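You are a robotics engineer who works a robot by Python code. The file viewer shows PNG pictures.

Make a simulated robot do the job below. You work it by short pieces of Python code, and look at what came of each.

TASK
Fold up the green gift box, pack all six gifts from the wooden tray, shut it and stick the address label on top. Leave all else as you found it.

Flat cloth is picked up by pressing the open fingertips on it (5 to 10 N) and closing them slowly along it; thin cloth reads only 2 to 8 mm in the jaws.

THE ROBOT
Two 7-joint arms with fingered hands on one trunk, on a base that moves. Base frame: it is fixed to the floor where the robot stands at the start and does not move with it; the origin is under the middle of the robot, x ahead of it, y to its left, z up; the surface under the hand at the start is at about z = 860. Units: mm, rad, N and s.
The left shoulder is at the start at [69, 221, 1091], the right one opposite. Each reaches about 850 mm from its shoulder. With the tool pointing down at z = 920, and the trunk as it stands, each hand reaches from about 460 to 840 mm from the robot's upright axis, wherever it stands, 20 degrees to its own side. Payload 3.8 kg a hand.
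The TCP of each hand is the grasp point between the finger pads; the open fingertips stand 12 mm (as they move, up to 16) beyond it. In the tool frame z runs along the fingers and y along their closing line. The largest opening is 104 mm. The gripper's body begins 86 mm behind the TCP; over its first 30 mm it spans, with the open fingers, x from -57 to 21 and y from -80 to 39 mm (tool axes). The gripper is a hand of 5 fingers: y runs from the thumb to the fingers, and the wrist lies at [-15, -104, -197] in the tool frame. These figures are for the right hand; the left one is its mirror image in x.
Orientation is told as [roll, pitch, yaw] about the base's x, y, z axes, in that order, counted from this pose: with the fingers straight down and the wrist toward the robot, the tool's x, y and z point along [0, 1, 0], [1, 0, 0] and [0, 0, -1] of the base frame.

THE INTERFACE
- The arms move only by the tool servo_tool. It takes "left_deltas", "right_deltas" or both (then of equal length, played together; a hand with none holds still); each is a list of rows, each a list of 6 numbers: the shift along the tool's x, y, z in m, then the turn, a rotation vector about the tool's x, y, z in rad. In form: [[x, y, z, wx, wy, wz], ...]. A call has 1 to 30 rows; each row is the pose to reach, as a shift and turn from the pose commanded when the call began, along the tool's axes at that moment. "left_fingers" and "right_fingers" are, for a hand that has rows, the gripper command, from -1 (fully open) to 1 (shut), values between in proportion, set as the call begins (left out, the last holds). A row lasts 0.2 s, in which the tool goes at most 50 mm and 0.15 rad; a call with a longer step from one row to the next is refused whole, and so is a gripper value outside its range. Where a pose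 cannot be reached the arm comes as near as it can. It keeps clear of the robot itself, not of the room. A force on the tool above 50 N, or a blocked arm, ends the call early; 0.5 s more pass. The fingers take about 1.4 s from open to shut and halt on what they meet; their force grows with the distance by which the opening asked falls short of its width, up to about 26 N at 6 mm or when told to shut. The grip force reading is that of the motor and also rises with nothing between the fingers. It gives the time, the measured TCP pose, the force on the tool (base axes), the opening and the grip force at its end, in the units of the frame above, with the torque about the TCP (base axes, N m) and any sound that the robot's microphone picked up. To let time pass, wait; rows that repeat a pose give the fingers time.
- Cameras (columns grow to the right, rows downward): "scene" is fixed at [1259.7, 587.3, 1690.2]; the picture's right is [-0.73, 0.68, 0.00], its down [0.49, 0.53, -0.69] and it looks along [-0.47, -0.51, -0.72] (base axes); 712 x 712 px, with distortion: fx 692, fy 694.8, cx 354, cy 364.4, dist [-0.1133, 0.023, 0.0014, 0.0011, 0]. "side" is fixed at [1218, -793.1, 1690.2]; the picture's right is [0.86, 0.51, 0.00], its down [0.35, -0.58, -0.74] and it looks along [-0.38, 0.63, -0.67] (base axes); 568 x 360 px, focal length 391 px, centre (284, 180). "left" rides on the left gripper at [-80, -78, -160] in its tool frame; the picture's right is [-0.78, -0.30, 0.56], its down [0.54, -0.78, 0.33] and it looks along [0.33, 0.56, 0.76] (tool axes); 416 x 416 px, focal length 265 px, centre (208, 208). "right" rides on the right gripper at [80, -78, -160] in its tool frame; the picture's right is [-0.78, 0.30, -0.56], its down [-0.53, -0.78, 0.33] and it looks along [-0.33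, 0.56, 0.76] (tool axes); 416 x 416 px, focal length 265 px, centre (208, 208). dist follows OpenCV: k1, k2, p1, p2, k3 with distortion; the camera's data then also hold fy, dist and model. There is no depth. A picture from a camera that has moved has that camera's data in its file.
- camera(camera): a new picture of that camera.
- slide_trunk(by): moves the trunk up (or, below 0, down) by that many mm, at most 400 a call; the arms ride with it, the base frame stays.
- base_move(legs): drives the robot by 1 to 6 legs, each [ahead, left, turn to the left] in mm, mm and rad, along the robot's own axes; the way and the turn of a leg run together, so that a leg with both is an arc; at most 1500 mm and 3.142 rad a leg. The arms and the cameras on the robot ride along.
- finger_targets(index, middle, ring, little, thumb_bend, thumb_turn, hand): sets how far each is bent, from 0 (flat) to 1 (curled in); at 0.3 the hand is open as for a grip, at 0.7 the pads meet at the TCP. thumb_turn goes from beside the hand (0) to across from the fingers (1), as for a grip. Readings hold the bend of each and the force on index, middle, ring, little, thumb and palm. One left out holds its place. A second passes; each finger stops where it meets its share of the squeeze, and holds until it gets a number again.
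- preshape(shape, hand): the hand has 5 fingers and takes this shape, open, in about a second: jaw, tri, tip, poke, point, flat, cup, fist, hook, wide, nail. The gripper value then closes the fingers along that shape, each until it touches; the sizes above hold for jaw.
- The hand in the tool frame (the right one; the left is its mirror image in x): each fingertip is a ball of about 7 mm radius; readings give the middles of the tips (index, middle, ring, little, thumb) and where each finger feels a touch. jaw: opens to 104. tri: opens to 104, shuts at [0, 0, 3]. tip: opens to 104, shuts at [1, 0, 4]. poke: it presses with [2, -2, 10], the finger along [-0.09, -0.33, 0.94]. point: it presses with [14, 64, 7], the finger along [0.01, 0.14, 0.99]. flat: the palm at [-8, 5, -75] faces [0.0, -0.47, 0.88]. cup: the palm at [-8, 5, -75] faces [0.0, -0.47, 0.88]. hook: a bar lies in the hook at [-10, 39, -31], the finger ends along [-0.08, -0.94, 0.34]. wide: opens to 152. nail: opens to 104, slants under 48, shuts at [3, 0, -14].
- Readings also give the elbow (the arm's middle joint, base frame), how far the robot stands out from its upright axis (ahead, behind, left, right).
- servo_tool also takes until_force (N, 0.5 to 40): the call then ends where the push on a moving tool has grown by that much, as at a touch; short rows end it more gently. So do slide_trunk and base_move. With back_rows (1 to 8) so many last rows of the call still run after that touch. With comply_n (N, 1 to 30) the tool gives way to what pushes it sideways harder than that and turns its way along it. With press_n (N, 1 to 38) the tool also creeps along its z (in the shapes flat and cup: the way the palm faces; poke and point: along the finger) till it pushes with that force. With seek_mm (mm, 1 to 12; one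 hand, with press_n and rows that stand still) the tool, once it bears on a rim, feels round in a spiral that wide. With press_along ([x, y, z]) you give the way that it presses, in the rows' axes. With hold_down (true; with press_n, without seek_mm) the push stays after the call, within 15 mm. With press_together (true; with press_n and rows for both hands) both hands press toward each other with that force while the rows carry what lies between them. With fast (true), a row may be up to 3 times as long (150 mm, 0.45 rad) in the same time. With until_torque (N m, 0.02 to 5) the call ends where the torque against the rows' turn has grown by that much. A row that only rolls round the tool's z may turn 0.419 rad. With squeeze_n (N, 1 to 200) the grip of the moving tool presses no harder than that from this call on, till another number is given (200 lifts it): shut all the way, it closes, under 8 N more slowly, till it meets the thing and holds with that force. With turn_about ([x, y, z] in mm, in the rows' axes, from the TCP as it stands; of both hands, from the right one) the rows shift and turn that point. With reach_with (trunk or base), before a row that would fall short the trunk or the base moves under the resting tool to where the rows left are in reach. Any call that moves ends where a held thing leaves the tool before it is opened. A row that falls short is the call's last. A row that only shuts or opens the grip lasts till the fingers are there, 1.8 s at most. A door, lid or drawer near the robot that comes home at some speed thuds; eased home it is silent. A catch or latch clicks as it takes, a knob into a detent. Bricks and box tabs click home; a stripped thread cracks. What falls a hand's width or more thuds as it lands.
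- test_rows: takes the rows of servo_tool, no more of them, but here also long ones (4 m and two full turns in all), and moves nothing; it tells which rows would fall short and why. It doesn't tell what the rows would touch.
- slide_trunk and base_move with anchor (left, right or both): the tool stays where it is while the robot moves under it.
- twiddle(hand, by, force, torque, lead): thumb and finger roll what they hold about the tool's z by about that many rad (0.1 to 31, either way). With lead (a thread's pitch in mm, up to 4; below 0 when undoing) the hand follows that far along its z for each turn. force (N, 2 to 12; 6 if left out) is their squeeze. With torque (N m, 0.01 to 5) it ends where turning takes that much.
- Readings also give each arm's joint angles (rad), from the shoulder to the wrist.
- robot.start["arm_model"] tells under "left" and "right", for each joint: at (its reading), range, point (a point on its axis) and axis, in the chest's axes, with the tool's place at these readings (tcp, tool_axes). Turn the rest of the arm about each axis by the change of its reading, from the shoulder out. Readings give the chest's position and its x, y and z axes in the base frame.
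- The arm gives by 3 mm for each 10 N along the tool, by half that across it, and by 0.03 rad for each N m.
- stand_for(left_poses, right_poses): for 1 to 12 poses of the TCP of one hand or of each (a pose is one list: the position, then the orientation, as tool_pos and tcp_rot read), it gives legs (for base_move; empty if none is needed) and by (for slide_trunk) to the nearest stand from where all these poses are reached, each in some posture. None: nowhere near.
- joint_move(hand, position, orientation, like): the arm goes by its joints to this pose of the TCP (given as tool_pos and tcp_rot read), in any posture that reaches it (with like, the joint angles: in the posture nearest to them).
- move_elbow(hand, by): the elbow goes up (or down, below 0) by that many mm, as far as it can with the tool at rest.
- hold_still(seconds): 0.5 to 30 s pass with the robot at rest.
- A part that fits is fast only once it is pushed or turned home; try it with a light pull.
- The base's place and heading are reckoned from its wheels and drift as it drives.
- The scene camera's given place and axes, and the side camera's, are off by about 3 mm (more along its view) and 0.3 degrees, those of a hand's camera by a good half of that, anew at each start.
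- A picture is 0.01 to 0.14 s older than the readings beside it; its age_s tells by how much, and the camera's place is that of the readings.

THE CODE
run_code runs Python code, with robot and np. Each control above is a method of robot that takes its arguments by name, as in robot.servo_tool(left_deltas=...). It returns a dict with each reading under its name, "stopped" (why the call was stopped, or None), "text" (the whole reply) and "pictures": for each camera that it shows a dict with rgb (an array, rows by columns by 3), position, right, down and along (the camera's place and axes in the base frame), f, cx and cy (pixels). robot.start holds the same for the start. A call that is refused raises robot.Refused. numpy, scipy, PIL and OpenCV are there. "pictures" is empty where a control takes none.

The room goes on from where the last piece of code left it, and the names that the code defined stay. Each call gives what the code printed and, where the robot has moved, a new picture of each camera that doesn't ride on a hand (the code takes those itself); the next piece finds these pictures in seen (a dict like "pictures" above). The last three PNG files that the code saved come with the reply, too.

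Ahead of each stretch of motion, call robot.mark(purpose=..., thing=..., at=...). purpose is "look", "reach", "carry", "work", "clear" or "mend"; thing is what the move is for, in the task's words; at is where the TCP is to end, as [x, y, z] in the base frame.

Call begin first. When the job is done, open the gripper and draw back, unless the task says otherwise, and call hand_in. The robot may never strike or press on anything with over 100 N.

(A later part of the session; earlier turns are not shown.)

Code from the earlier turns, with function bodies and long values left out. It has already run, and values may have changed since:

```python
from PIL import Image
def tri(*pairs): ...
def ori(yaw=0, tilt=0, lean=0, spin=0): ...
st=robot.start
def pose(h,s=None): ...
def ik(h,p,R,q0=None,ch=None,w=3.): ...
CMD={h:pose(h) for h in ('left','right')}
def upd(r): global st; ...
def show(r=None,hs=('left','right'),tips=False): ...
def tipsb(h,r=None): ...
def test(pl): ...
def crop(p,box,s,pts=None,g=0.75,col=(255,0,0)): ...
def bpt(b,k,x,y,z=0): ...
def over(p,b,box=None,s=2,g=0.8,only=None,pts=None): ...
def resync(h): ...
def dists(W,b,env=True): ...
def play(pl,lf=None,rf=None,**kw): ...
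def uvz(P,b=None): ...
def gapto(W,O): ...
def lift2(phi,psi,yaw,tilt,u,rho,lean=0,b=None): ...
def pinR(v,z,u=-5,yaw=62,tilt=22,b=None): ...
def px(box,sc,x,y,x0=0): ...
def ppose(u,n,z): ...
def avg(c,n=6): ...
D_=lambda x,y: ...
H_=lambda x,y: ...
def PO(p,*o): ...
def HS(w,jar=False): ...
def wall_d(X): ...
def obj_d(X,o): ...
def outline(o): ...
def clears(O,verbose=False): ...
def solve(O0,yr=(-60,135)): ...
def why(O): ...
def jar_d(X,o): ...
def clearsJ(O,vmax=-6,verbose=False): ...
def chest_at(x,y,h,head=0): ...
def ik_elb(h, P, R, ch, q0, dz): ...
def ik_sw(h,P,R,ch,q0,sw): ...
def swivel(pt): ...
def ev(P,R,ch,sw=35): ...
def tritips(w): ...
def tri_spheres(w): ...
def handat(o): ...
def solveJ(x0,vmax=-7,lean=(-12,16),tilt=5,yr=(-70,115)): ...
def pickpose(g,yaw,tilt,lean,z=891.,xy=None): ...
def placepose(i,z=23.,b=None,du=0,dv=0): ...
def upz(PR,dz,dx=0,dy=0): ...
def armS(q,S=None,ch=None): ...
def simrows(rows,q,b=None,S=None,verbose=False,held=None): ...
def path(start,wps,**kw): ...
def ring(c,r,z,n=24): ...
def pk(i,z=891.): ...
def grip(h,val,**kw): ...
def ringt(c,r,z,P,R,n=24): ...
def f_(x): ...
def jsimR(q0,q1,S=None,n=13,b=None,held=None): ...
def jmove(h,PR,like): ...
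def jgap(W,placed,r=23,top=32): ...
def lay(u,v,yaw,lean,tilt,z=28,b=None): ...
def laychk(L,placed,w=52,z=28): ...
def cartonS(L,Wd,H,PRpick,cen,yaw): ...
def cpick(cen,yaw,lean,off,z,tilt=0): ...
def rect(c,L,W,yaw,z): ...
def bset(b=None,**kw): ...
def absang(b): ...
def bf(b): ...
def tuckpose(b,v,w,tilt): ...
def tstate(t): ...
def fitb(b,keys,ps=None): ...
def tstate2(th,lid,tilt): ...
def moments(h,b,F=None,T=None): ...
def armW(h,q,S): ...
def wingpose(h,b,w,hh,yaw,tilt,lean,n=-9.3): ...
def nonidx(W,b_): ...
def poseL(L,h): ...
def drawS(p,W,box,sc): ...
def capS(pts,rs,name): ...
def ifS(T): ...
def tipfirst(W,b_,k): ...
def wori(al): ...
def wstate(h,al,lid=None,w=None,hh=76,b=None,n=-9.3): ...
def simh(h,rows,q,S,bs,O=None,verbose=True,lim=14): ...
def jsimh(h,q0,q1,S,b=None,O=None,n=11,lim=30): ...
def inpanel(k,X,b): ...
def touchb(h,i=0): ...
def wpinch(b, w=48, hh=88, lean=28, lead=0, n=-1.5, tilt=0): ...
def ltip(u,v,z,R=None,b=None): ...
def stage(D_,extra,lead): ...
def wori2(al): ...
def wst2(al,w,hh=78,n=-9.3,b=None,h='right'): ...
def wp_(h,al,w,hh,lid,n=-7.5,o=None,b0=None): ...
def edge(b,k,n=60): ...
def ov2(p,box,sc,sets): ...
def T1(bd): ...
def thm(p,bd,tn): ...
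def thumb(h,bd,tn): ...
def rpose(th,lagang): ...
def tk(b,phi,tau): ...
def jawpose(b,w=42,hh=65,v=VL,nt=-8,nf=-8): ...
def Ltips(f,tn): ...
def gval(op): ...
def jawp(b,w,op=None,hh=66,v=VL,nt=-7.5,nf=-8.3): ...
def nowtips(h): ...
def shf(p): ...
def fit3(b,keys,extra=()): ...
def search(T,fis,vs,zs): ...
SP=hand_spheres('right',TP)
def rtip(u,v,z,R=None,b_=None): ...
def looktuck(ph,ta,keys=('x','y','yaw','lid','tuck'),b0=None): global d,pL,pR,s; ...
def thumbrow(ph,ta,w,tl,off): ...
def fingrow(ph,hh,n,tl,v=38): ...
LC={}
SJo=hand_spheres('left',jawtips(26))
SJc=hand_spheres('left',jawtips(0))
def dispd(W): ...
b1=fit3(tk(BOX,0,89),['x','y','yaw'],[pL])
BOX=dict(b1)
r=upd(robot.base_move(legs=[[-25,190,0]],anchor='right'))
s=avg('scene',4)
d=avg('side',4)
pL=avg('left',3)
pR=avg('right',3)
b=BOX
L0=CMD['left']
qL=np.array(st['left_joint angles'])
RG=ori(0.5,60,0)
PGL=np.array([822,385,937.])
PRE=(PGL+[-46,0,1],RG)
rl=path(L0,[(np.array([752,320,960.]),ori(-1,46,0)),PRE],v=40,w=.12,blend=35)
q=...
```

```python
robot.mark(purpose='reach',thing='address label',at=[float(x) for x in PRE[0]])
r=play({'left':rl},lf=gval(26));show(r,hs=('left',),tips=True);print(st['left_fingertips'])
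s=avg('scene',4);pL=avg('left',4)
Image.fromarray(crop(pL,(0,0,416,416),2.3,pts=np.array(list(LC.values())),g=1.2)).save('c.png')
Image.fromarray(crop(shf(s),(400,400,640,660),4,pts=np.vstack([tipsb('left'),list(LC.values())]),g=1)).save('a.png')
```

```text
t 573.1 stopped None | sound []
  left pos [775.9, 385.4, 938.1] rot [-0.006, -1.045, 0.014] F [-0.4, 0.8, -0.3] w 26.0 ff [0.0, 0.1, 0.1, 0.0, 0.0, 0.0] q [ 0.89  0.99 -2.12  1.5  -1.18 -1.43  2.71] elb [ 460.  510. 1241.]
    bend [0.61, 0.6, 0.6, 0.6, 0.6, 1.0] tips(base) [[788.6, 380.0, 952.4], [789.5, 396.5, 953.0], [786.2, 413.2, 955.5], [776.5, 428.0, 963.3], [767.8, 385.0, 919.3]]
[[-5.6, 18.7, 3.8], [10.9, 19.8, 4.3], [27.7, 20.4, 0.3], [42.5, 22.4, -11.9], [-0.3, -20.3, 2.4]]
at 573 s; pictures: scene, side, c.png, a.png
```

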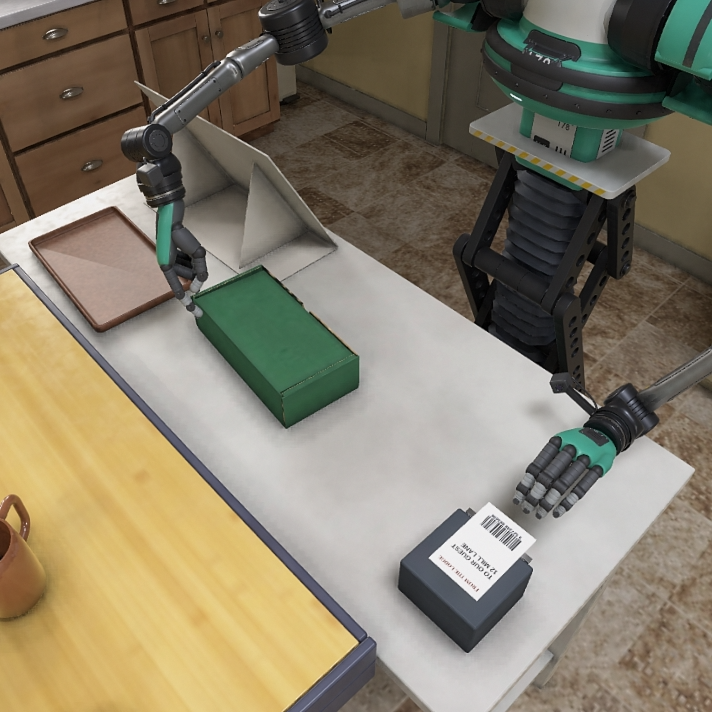

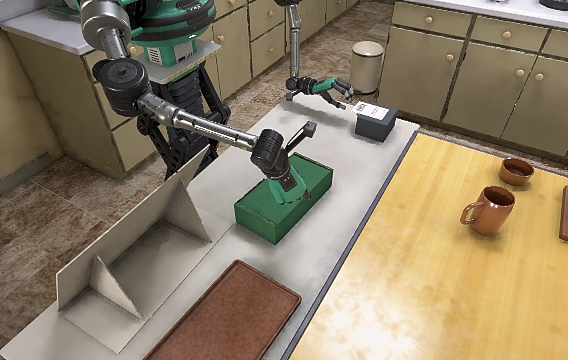

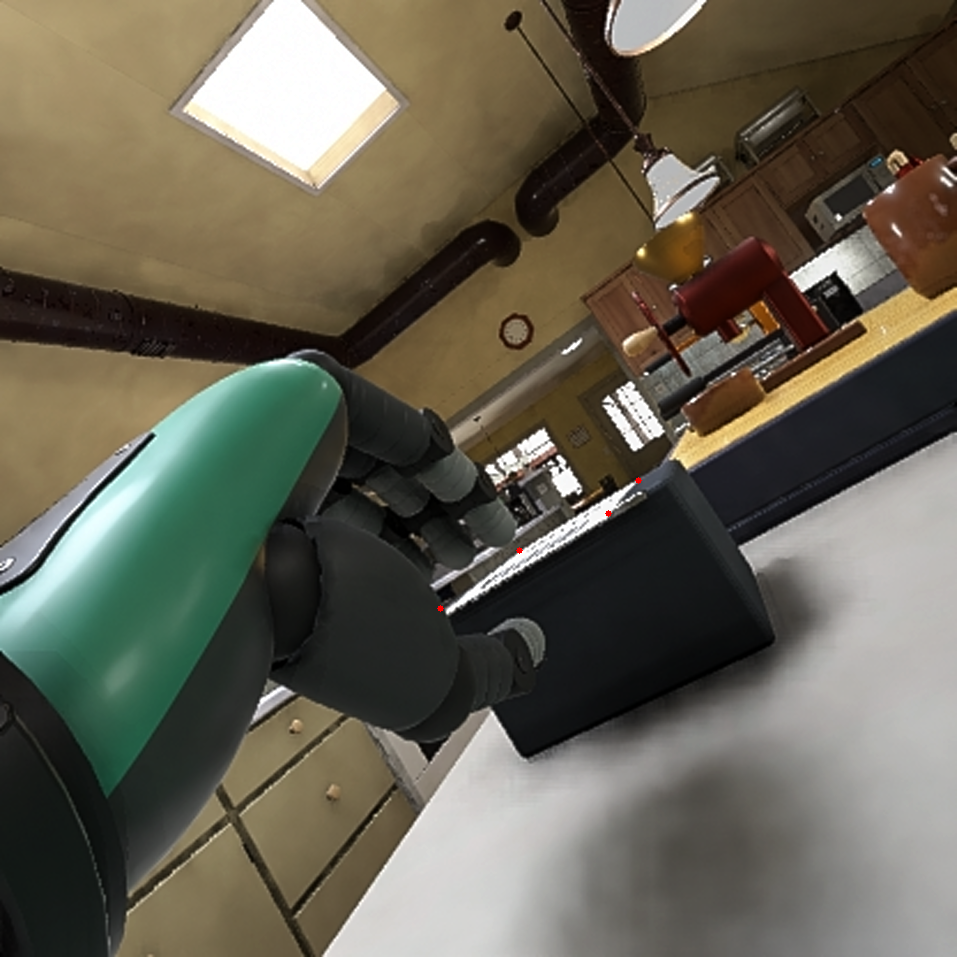

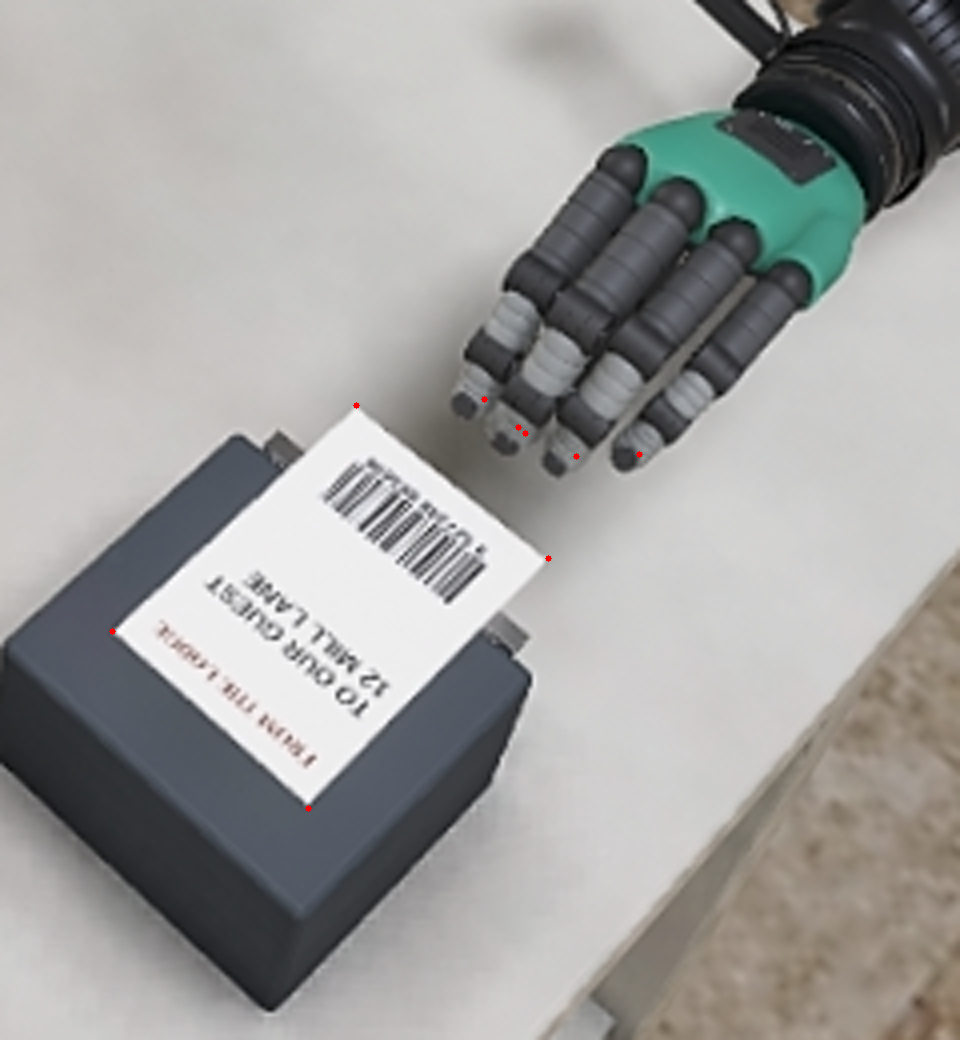

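```python
PGL=np.array([820.5,385,938.3])
rl=path(CMD['left'],[(PGL,RG)],v=18,w=.1)
robot.mark(purpose='reach',thing='address label',at=[float(x) for x in PGL])
r=play({'left':rl},until_force=4) if False else play({'left':rl});show(r,hs=('left',),tips=True)
if np.linalg.norm(r['left_ft_force'])<3:
    r=grip('left',1,squeeze_n=14);show(r,hs=('left',),tips=True);print(st['left_fingertips'],st['left_touch'])
s=avg('scene',4);d=avg('side',4);pL=avg('left',4)
Image.fromarray(crop(pL,(140,160,360,380),4.3,pts=np.array(list(LC.values())),g=.9)).save('c.png')
Image.fromarray(crop(shf(s),(390,440,610,660),4.3,pts=list(LC.values()),g=1)).save('a.png')
Image.fromarray(crop(d,(315,70,405,150),10,g=1)).save('b.png')
```

```text
t 574.1 stopped None | sound []
  left pos [821.2, 385.3, 939.0] rot [-0.005, -1.045, 0.015] F [-0.6, 0.9, 0.4] w 26.0 ff [0.0, 0.1, 0.1, 0.0, 0.0, 0.1] q [ 0.91  0.92 -2.06  1.38 -1.14 -1.33  2.74] elb [ 473.  493. 1236.]
    bend [0.61, 0.6, 0.6, 0.6, 0.6, 1.0] tips(base) [[833.9, 379.9, 953.3], [834.7, 396.4, 953.9], [831.4, 413.2, 956.4], [821.7, 427.9, 964.2], [813.1, 384.9, 920.2]]
t 575.8 stopped None | sound []
  left pos [820.7, 384.9, 939.6] rot [0.0, -1.051, 0.011] F [-0.3, -0.8, 3.9] w 0.6 ff [7.8, 2.8, 2.4, 0.1, 5.5, 0.0] q [ 0.91  0.92 -2.06  1.38 -1.15 -1.34  2.74] elb [ 473.  493. 1236.]
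    bend [0.7, 0.7, 0.71, 0.71, 0.68, 1.0] tips(base) [[827.0, 379.1, 942.3], [827.3, 395.5, 943.3], [821.6, 413.1, 942.6], [810.8, 427.8, 948.5], [818.9, 385.0, 931.2]]
[[-5.9, 5.4, 4.1], [10.5, 6.5, 4.0], [28.2, 3.2, -0.4], [43.0, 3.0, -12.6], [0.1, -8.2, 2.6]] [[-5.7, 1.4, 5.3], [11.6, 2.5, 7.4], [26.2, -1.3, 3.0], None, [-0.1, -4.3, -4.3]]
at 576 s; pictures: scene, side, c.png, a.png, b.png
```

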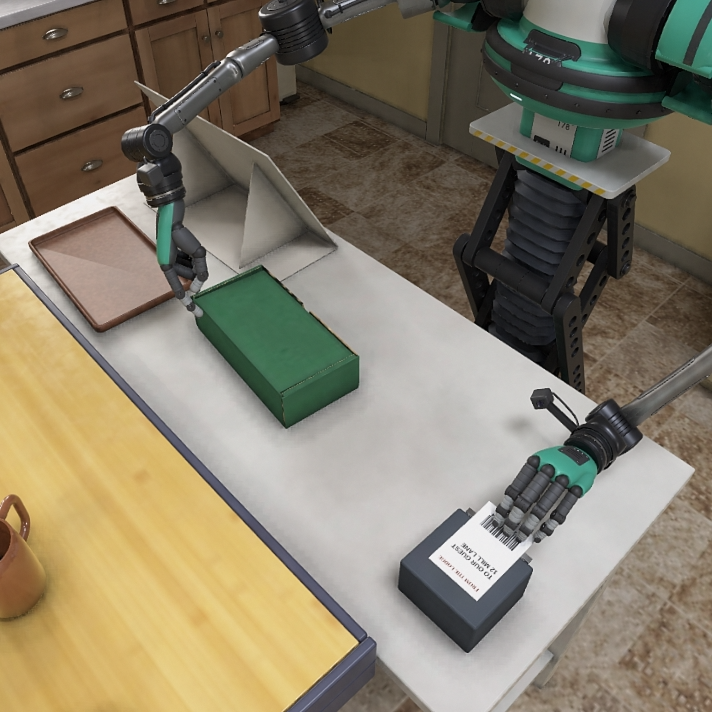

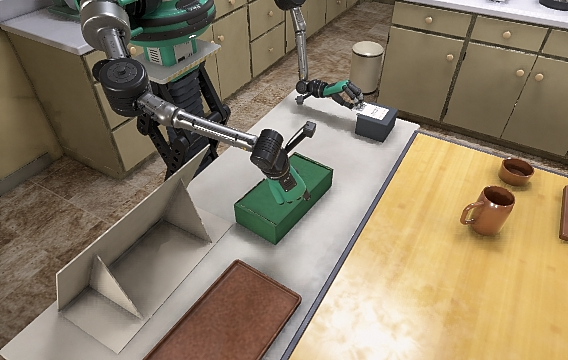

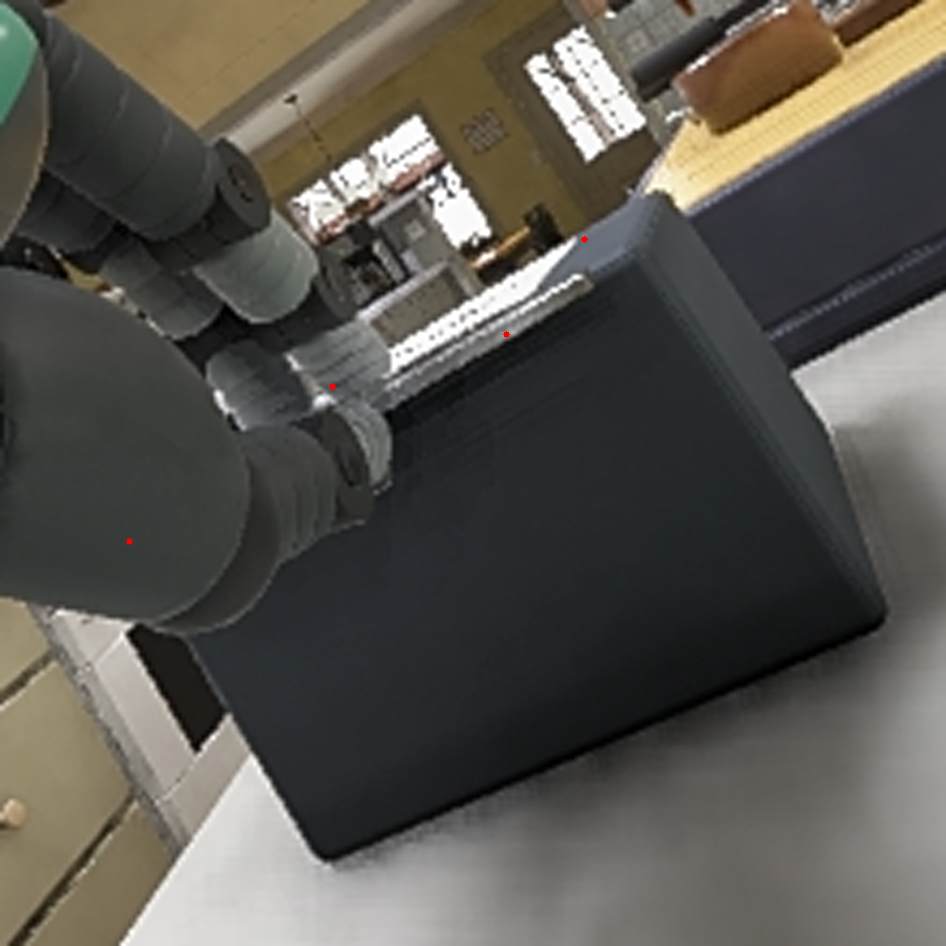

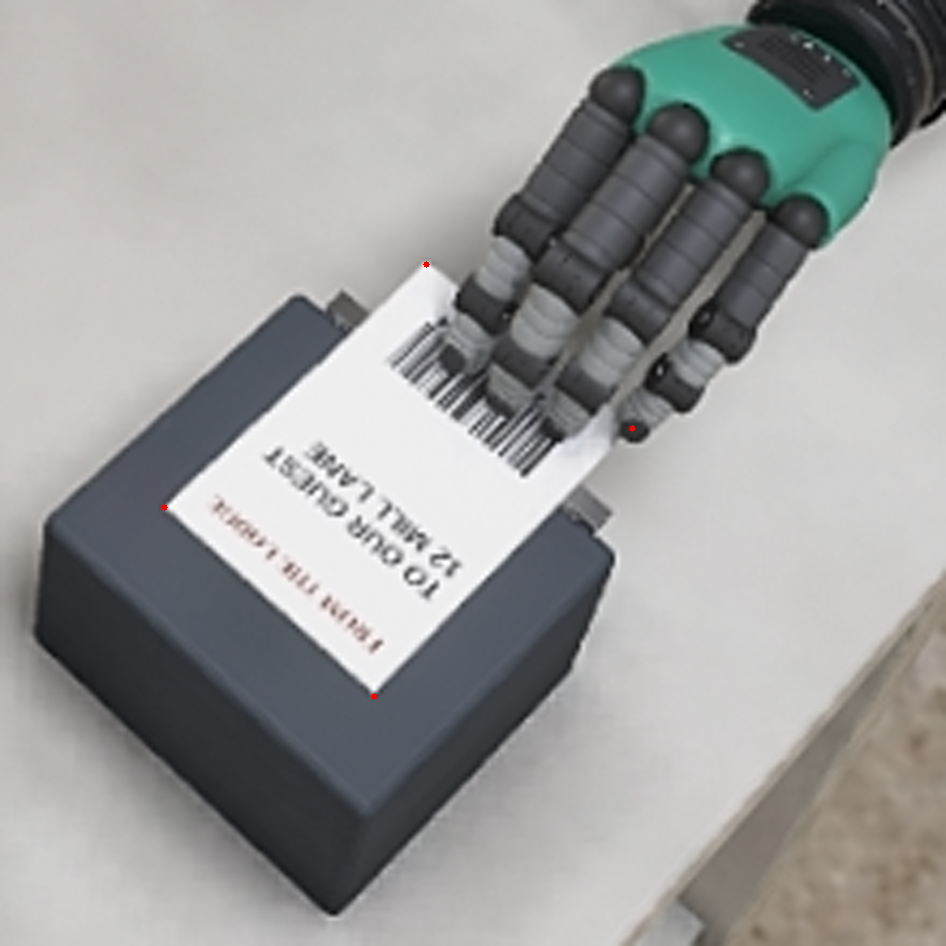

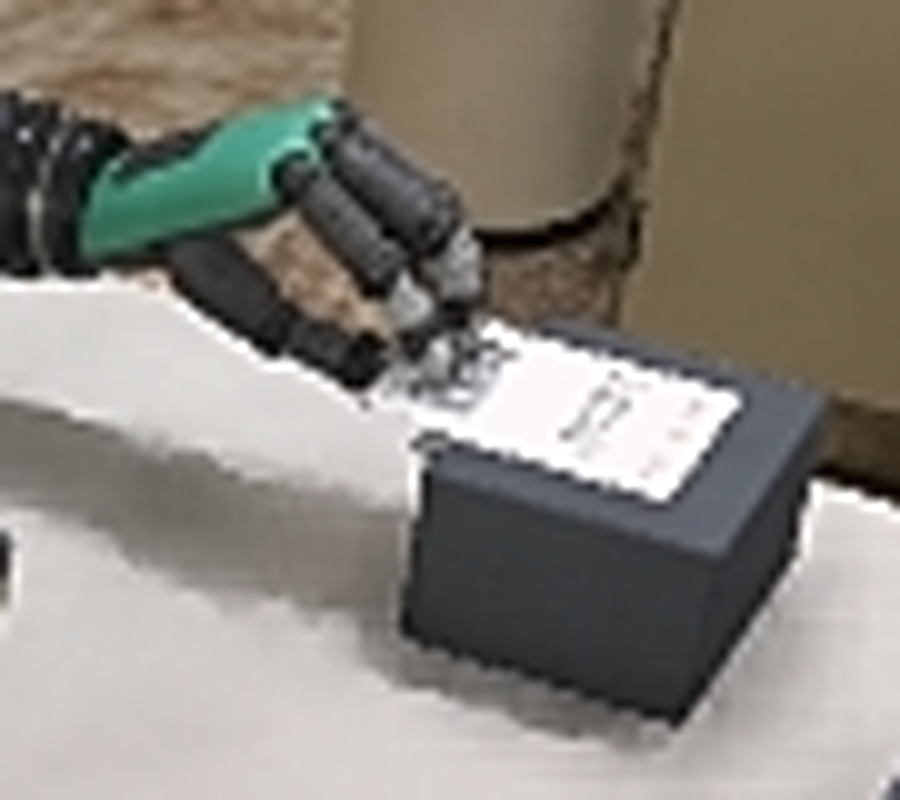

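```python
L0=CMD['left']
rl=[(L0[0]+np.array(x,float),ori(.5,60+t_,0)) for x,t_ in(((-3,0,2),0),((-7,0,5),0),((-12,0,9),.5),((-17,0,14),1),((-21,0,19),1.5),((-24,0,24),2))]
robot.mark(purpose='carry',thing='address label',at=[float(x) for x in rl[-1][0]])
r=play({'left':rl},until_force=10);show(r,hs=('left',),tips=True);print(st['left_fingertips'],st['left_touch'],r.get('heard'))
s=avg('scene',4);d=avg('side',4);pL=avg('left',4)
Image.fromarray(crop(pL,(140,160,360,380),4.3,g=.9)).save('c.png')
Image.fromarray(crop(shf(s),(390,440,610,660),4.3,pts=list(LC.values()),g=1)).save('a.png')
Image.fromarray(crop(d,(315,70,405,150),10,g=1)).save('b.png')
```

```text
t 577.0 stopped stopped in row 3 (left hand): the force on the tool changed by as much as was asked; the commanded pose now lies on the row's line, as far along as the tool got | sound []
  left pos [817.5, 384.9, 943.9] rot [0.006, -1.05, 0.004] F [-3.5, 0.3, 2.6] w 0.0 ff [6.5, 4.3, 3.1, 0.0, 12.0, 0.0] q [ 0.91  0.94 -2.06  1.42 -1.16 -1.34  2.72] elb [ 465.  498. 1240.]
    bend [0.71, 0.71, 0.72, 0.72, 0.69, 1.0] tips(base) [[822.9, 378.7, 945.3], [821.3, 396.6, 944.8], [817.5, 412.2, 946.1], [807.3, 427.5, 951.6], [815.7, 383.4, 937.7]]
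[[-6.2, 3.9, 3.9], [11.7, 2.7, 3.0], [27.3, 2.0, -0.8], [42.7, 1.7, -12.3], [-1.5, -6.3, 1.5]] [[-6.1, -1.7, 3.8], [11.4, -1.0, 4.5], [26.8, -3.1, 1.1], None, [-0.2, -2.8, 1.3]] None
at 577 s; pictures: scene, side, c.png, a.png, b.png
```

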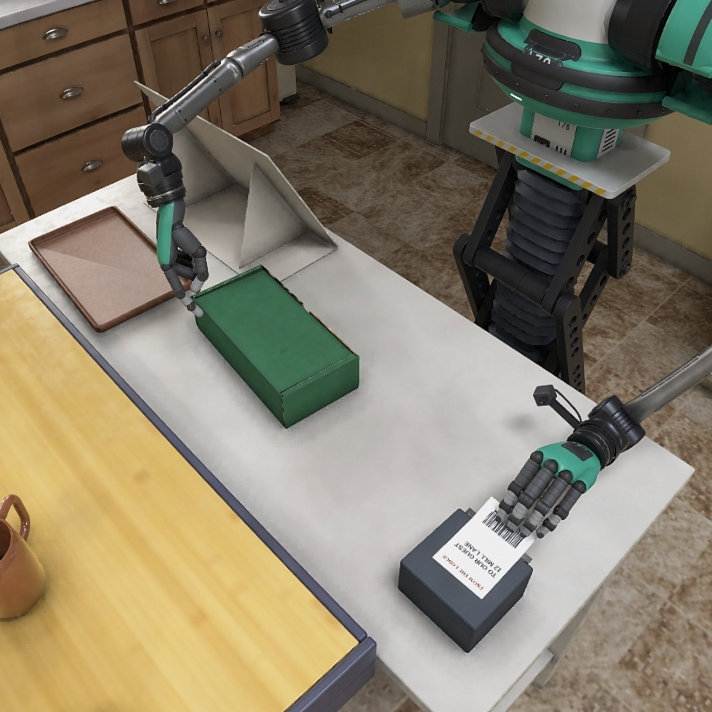

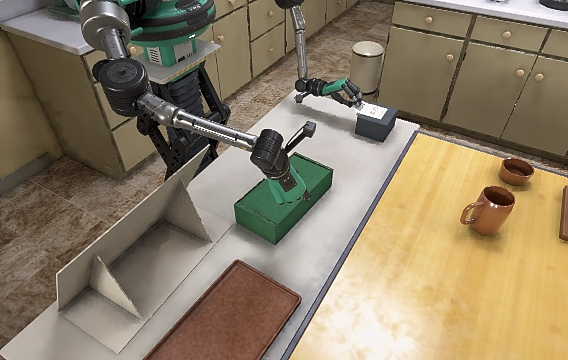

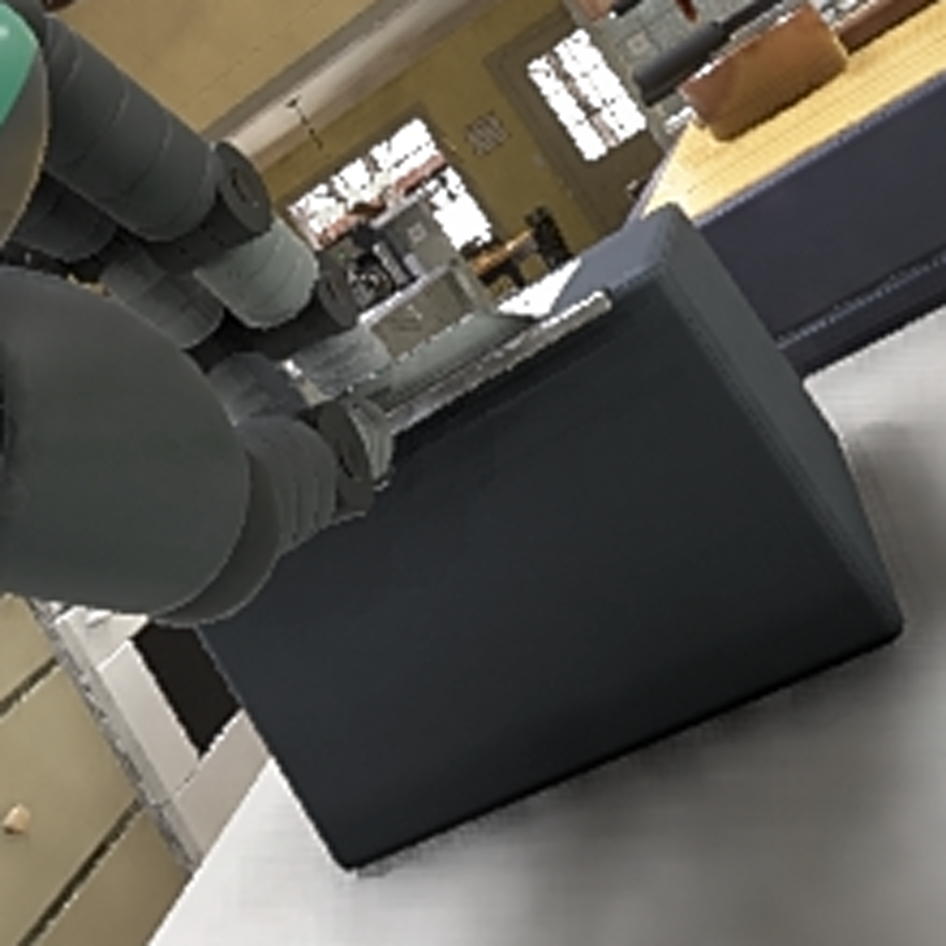

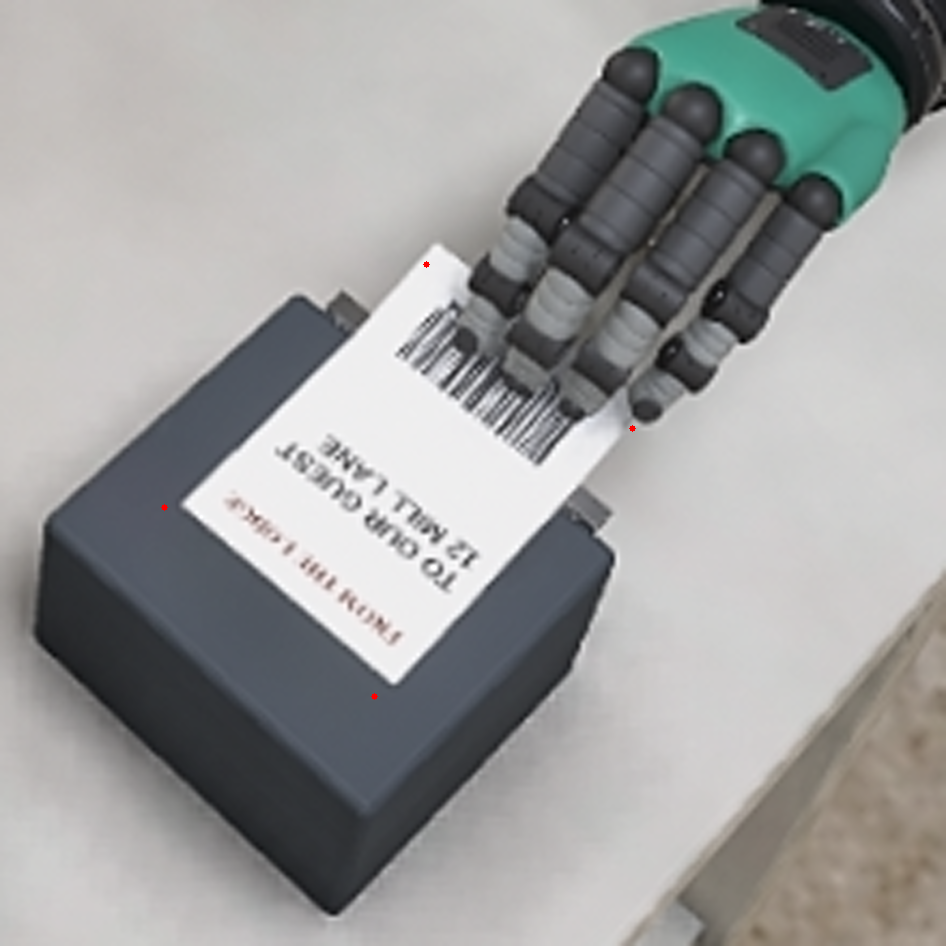

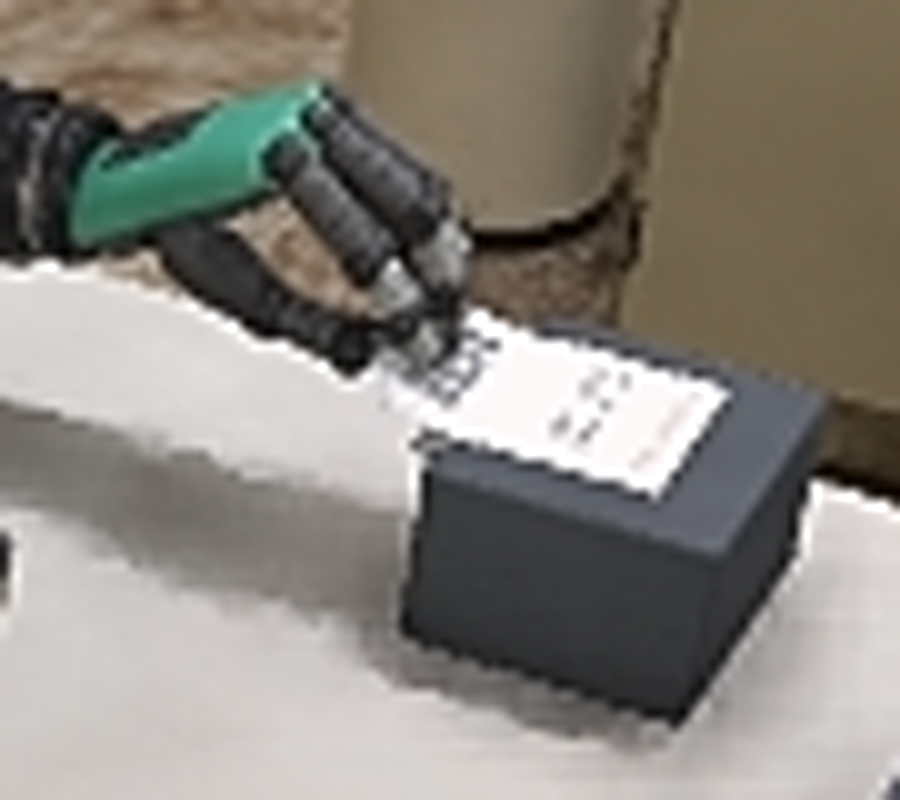

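```python
print(resync('left'),CMD['left'][0])
L0=CMD['left']
rl=path(L0,[(L0[0]+[-8,0,16],ori(.5,62,0)),(L0[0]+[-32,0,62],ori(.5,68,0))],v=16,w=.1,blend=8)
robot.mark(purpose='carry',thing='address label',at=[float(x) for x in rl[-1][0]])
r=play({'left':rl});show(r,hs=('left',),tips=True);print(st['left_fingertips'],st['left_touch'],r.get('heard'))
s=avg('scene',4);d=avg('side',4);pL=avg('left',4)
Image.fromarray(crop(pL,(140,160,400,416),3.7,g=.9)).save('c.png')
Image.fromarray(crop(shf(s),(390,420,630,660),4,g=1)).save('a.png')
Image.fromarray(crop(d,(305,55,405,150),10,g=1)).save('b.png')
```

```text
[ 1.9 -0.1 -0.3] [819.35 384.81 943.59]
t 578.7 stopped None | sound []
  left pos [786.9, 385.4, 1004.2] rot [-0.008, -1.185, 0.018] F [-0.5, 0.2, -0.6] w 0.0 ff [7.3, 3.6, 0.0, 0.0, 11.6, 0.1] q [ 0.92  1.09 -2.04  1.63 -1.26 -1.47  2.65] elb [ 445.  525. 1262.]
    bend [0.71, 0.71, 0.72, 0.72, 0.7, 1.0] tips(base) [[791.6, 381.4, 1006.6], [791.2, 396.2, 1006.0], [786.6, 412.8, 1005.5], [775.7, 428.0, 1010.3], [785.6, 385.9, 997.1]]
[[-4.1, 4.0, 3.4], [10.7, 3.4, 3.4], [27.4, 1.3, -0.5], [42.7, 1.7, -12.3], [0.5, -7.1, 1.5]] [[-4.7, -0.9, 2.6], [10.9, -1.5, 3.1], None, None, [-0.6, -1.4, 2.2]] None
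at 579 s; pictures: scene, side, c.png, a.png, b.png
```

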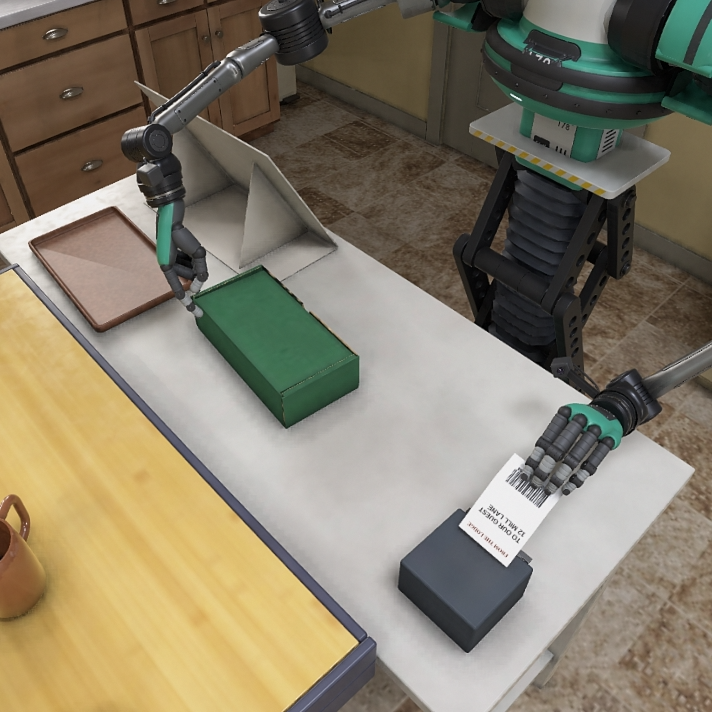

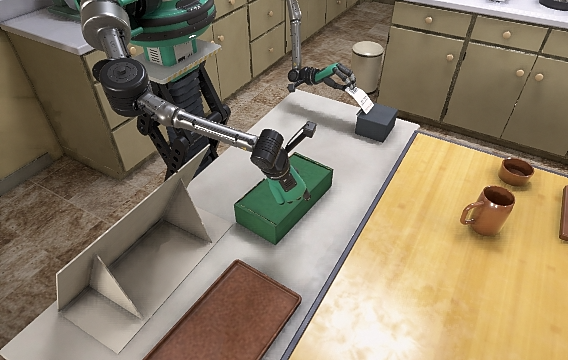

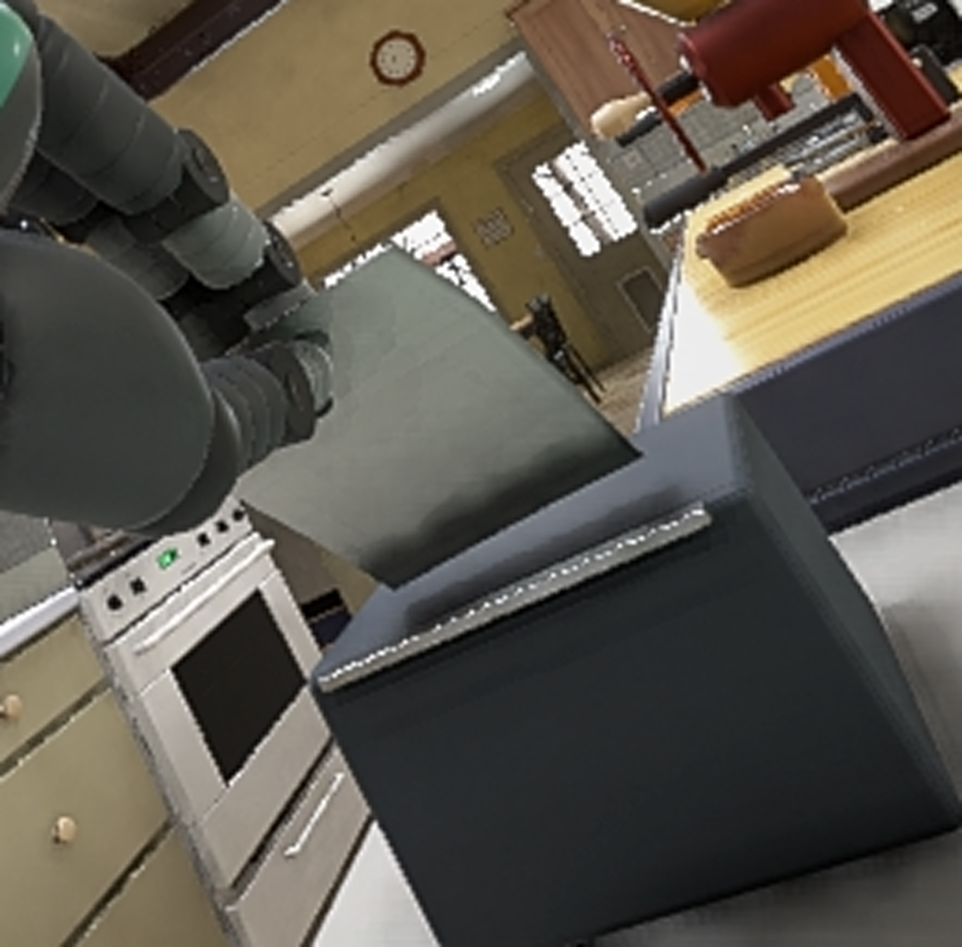

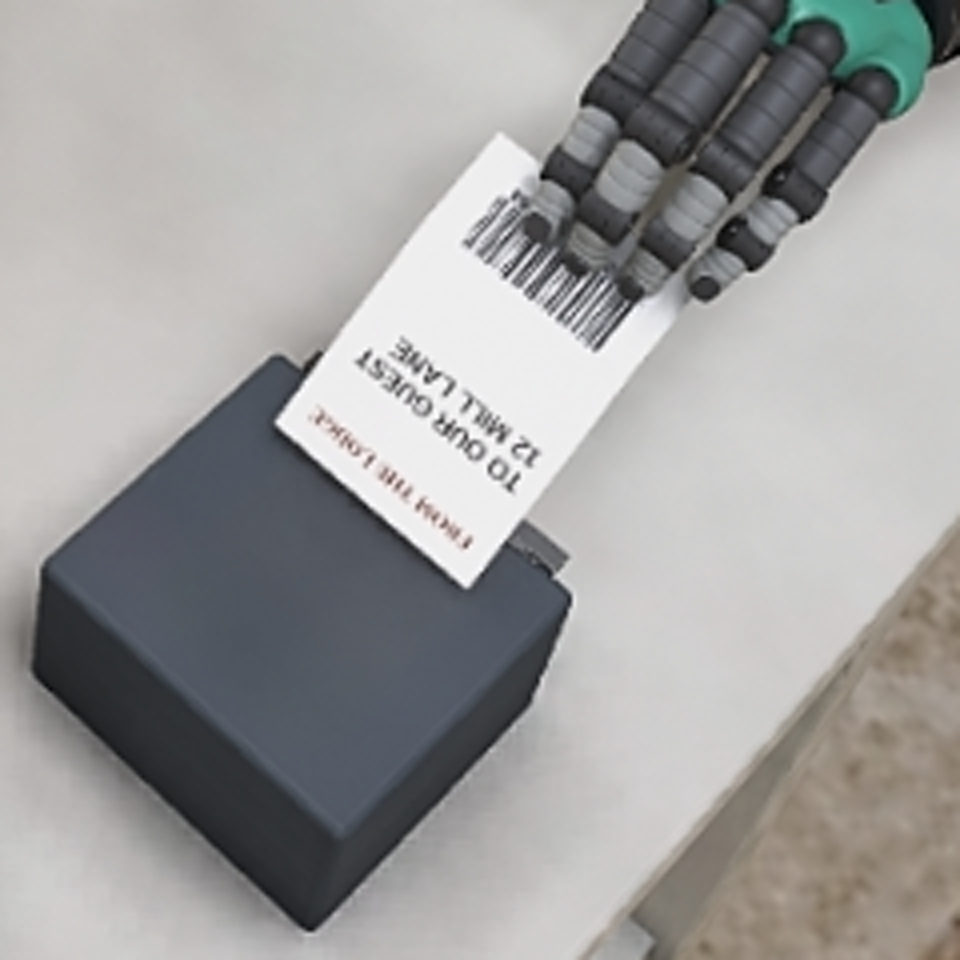

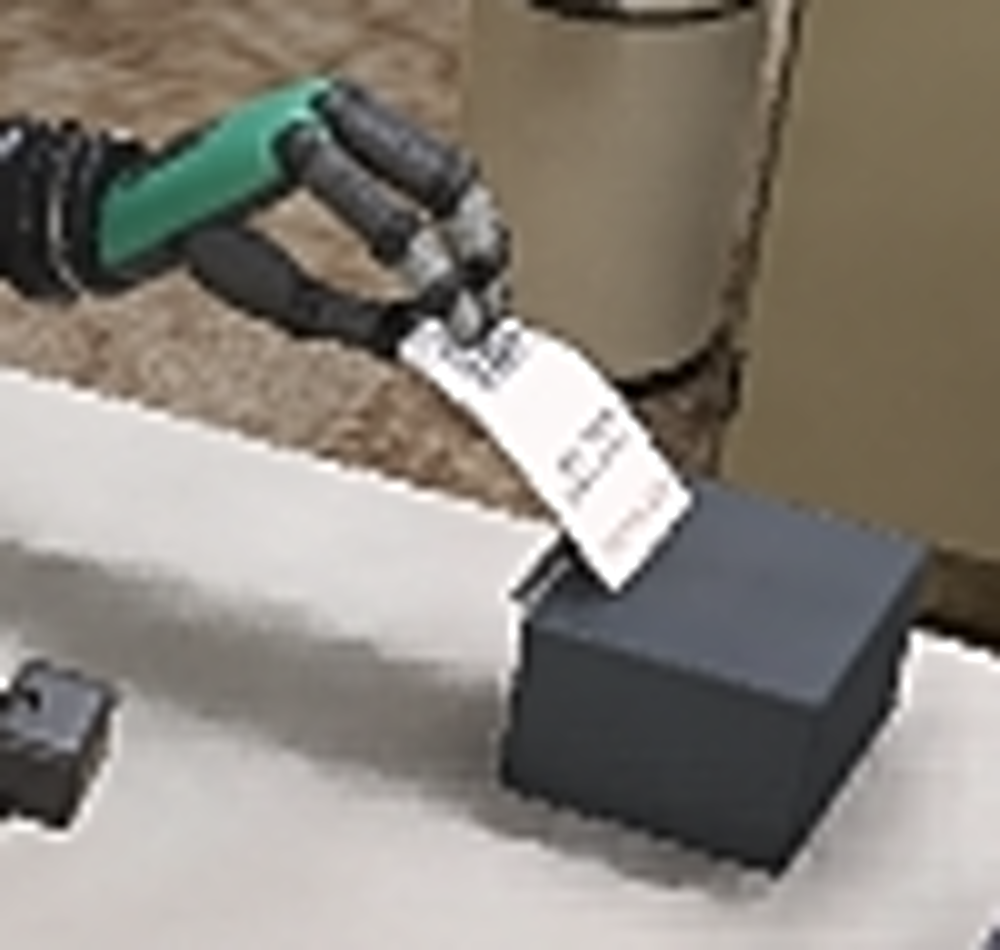

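```python
S1=shf(s);D1=shf(d);b_s=(390,420,630,660);b_d=(305,55,405,150);b_l=(140,160,400,416)
P,R=pose('left');LH={}
for k,a,c_,l_ in(('FR',(500,131),(398,350),(397,248)),('BR',(275,424),(614,590),(640,455)),('BL',(470,590),(695,500),(393,590))):
    X,e=tri((S1,px(b_s,4,*a)),(D1,px(b_d,10,*c_)),(pL,px(b_l,3.7,*l_)));LH[k]=R.T@(X-P);print(k,X,e,LH[k].round(1),(X-P).round(1))
print(np.linalg.norm(LH['BR']-LH['BL']),np.linalg.norm(LH['BR']-LH['FR']))
e_=R@(LH['BL']-LH['BR']);print('far edge dir',e_.round(1),np.degrees(np.arctan2(-e_[0],e_[1])))
```

```text
FR [ 778.   349.8 1009.7] [0.9, 0.4, 0.8] [-35.5   1.5 -10.6] [ -8.9 -35.6   5.5]
BR [868.7 348.7 943.5] [0.6, 0.3, 0.7] [-37.4 -25.7  98.3] [ 81.8 -36.7 -60.7]
BL [868.1 424.8 939.9] [1.2, 1.3, 0.6] [ 38.7 -28.8  99.8] [ 81.2  39.4 -64.3]
76.18746616078005 112.2948796695558
far edge dir [-0.6 76.1 -3.6] 0.4517313455572403
at 579 s; pictures: none, as the robot has not moved
```

```python
b=BOX;L0=CMD['left'];qL=np.array(st['left_joint angles']);qR=np.array(st['right_joint angles'])
OR_=armW('right',qR,SP)[0]
RP=ori(b['yaw']+.5,68,2.5)
FE=(LH['BR']+LH['BL'])/2
PH=bpt(b,'base',57,-20,71+14)-RP@FE;print(PH,uvz(PH))
rl=path(L0,[(L0[0]+[-4,-40,14],L0[1]),(PH+[0,60,8],RP),(PH,RP)],v=45,w=.1,blend=30);q=qL
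for i,PR in enumerate(rl):
    q,e,a,m=ik('left',*PR,q);W,pt=armW('left',q,SJc);D=dists(W,b)
    print(i,PR[0].round(),round(e,1),round(m,2),q.round(2),'elb',pt[3].round(),'far',(PR[0]+PR[1]@FE).round(),'easel',round(D['easel'].min()),'gap',round(gapto(W,OR_)))
PF=(bpt(b,'base',-43,-20,94),ori(b['yaw']+.5,62,1));q=simh('left',[PF],q,SJc,b,OR_)
test({'left':rl+[PF]});
```

```text
[ 784.13 -122.58 1010.26] [[-24.6 -24.1 147.3]]
0 [ 786.  367. 1012.] 0.0 0.38 [ 0.93  1.08 -2.03  1.68 -1.25 -1.47  2.6 ] elb [ 446.  524. 1261.] far [867. 369. 949.] easel 507 gap 476
1 [ 784.  333. 1019.] 0.0 0.47 [ 0.93  1.04 -2.02  1.74 -1.23 -1.49  2.5 ] elb [ 454.  518. 1256.] far [865. 334. 956.] easel 473 gap 469
2 [ 783.  291. 1019.] 0.0 0.46 [ 0.92  0.96 -2.01  1.76 -1.2  -1.52  2.41] elb [ 467.  504. 1243.] far [865. 292. 957.] easel 433 gap 438
3 [ 784.  250. 1019.] 0.0 0.43 [ 0.91  0.88 -1.99  1.76 -1.18 -1.54  2.33] elb [ 481.  486. 1230.] far [865. 250. 957.] easel 393 gap 398
4 [ 784.  209. 1019.] 0.0 0.41 [ 0.89  0.78 -1.97  1.75 -1.15 -1.56  2.25] elb [ 494.  464. 1216.] far [865. 208. 957.] easel 354 gap 359
5 [ 784.  167. 1019.] 0.0 0.4 [ 0.88  0.68 -1.95  1.72 -1.13 -1.58  2.19] elb [ 506.  440. 1202.] far [865. 166. 957.] easel 314 gap 319
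6 [ 784.  126. 1019.] 0.0 0.38 [ 0.86  0.57 -1.93  1.68 -1.1  -1.59  2.13] elb [ 516.  412. 1190.] far [865. 125. 957.] easel 274 gap 279
7 [ 784.   84. 1019.] 0.0 0.38 [ 0.85  0.46 -1.91  1.61 -1.08 -1.6   2.08] elb [ 524.  382. 1178.] far [866.  83. 956.] easel 234 gap 241
8 [ 784.   43. 1019.] 0.0 0.38 [ 0.83  0.34 -1.9   1.54 -1.06 -1.6   2.04] elb [ 529.  350. 1169.] far [866.  41. 956.] easel 195 gap 203
9 [ 784.    1. 1018.] 0.0 0.39 [ 0.81  0.22 -1.88  1.44 -1.05 -1.59  2.01] elb [ 531.  315. 1161.] far [866.  -1. 956.] easel 155 gap 167
10 [ 784.  -40. 1018.] 0.0 0.42 [ 0.78  0.1  -1.84  1.32 -1.06 -1.55  1.99] elb [ 526.  279. 1154.] far [866. -43. 956.] easel 115 gap 134
11 [ 784.  -81. 1016.] 0.0 0.33 [ 0.74 -0.04 -1.81  1.16 -1.07 -1.51  1.99] elb [ 516.  239. 1148.] far [866. -85. 953.] easel 75 gap 106
12 [ 784. -110. 1012.] 0.0 0.22 [ 0.72 -0.15 -1.81  1.01 -1.07 -1.49  2.01] elb [ 507.  206. 1149.] far [ 866. -114.  950.] easel 46 gap 93
13 [ 784. -123. 1010.] 0.0 0.17 [ 0.71 -0.21 -1.81  0.94 -1.07 -1.48  2.03] elb [ 502.  191. 1150.] far [ 866. -126.  948.] easel 34 gap 89
   [ 766. -117.  957.] e 0.0 m 0.14 [ 0.62 -0.23 -1.81  0.85 -1.05 -1.44  2.11] rch 590 easel 39 gap 122 thumb-lid:2 thumb-tuck:4 thumb-front:5
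15 rows: every row is in reach
left fingertips at the last pose, as now bent (base frame): [[772.0, -121.0, 960.0], [772.0, -106.0, 960.0], [769.0, -89.0, 960.0], [761.0, -74.0, 966.0], [765.0, -116.0, 951.0]]
at 579 s; pictures: scene, side
```

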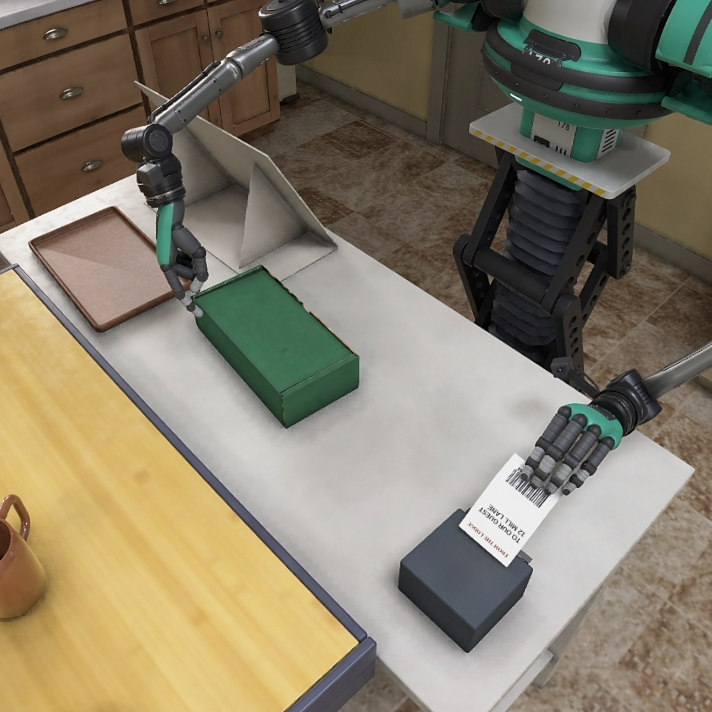

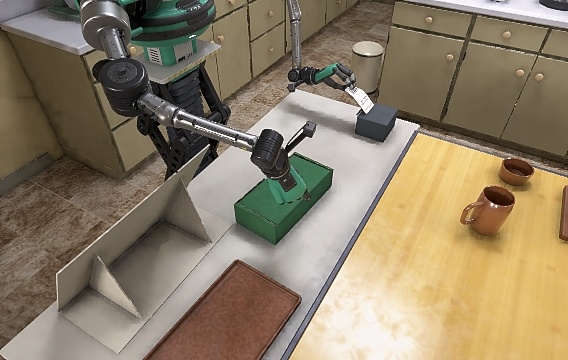

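```python
robot.mark(purpose='carry',thing='address label',at=[float(x) for x in PH])
r=play({'left':rl});show(r,tips=True);print(st['left_touch'])
s=avg('scene',4);d=avg('side',4);pL=avg('left',4);pR=avg('right',4)
P,R=pose('left');pts=np.array([P+R@LH[k] for k in LH]);print(uvz(pts))
Image.fromarray(over(pL,BOX,(140,160,400,416),3.7,only=['lid'],pts=pts)).save('c.png')
Image.fromarray(over(shf(s),BOX,(170,200,410,440),4,only=['lid'],pts=pts)).save('a.png')
Image.fromarray(over(pR,BOX,(0,130,290,416),3.3,only=['lid'],pts=pts)).save('b.png')
```

```text
t 582.0 stopped None | sound []
  left pos [784.4, -121.6, 1012.7] rot [0.118, -1.189, -0.184] F [0.4, 0.3, 0.1] w 0.0 ff [7.4, 3.6, 0.0, 0.0, 11.4, 0.1] q [ 0.67 -0.19 -1.73  0.96 -1.15 -1.46  2.  ] elb [ 495.  195. 1143.]
    bend [0.71, 0.71, 0.72, 0.72, 0.7, 1.0] tips(base) [[788.7, -126.1, 1015.0], [789.6, -111.4, 1015.1], [786.4, -94.4, 1015.3], [776.8, -78.5, 1020.7], [783.2, -120.7, 1005.6]]
  right pos [851.7, -160.5, 1017.7] rot [0.544, 0.752, -0.131] F [-1.2, -0.5, 0.4] w 0.0 ff [0.0, 0.1, 0.0, 0.1, 0.0, 0.0] q [ 1.15  0.69 -1.3   0.95  1.74 -1.27  0.62] elb [ 553. -326. 1276.]
    bend [0.29, 1.0, 1.0, 1.0, 0.98, 0.87] tips(base) [[903.3, -155.9, 980.9], [870.9, -201.1, 1053.8], [865.7, -216.8, 1053.9], [861.7, -229.0, 1052.4], [896.0, -164.4, 1020.5]]
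[[-4.6, -1.4, 2.9], [11.7, -2.2, 3.2], None, None, [-0.4, -3.2, 3.2]]
[[-33.1 -59.  153.5]
 [ 57.9 -56.5  87.8]
 [ 56.9  19.7  87.8]]
at 582 s; pictures: scene, side, c.png, a.png, b.png
```

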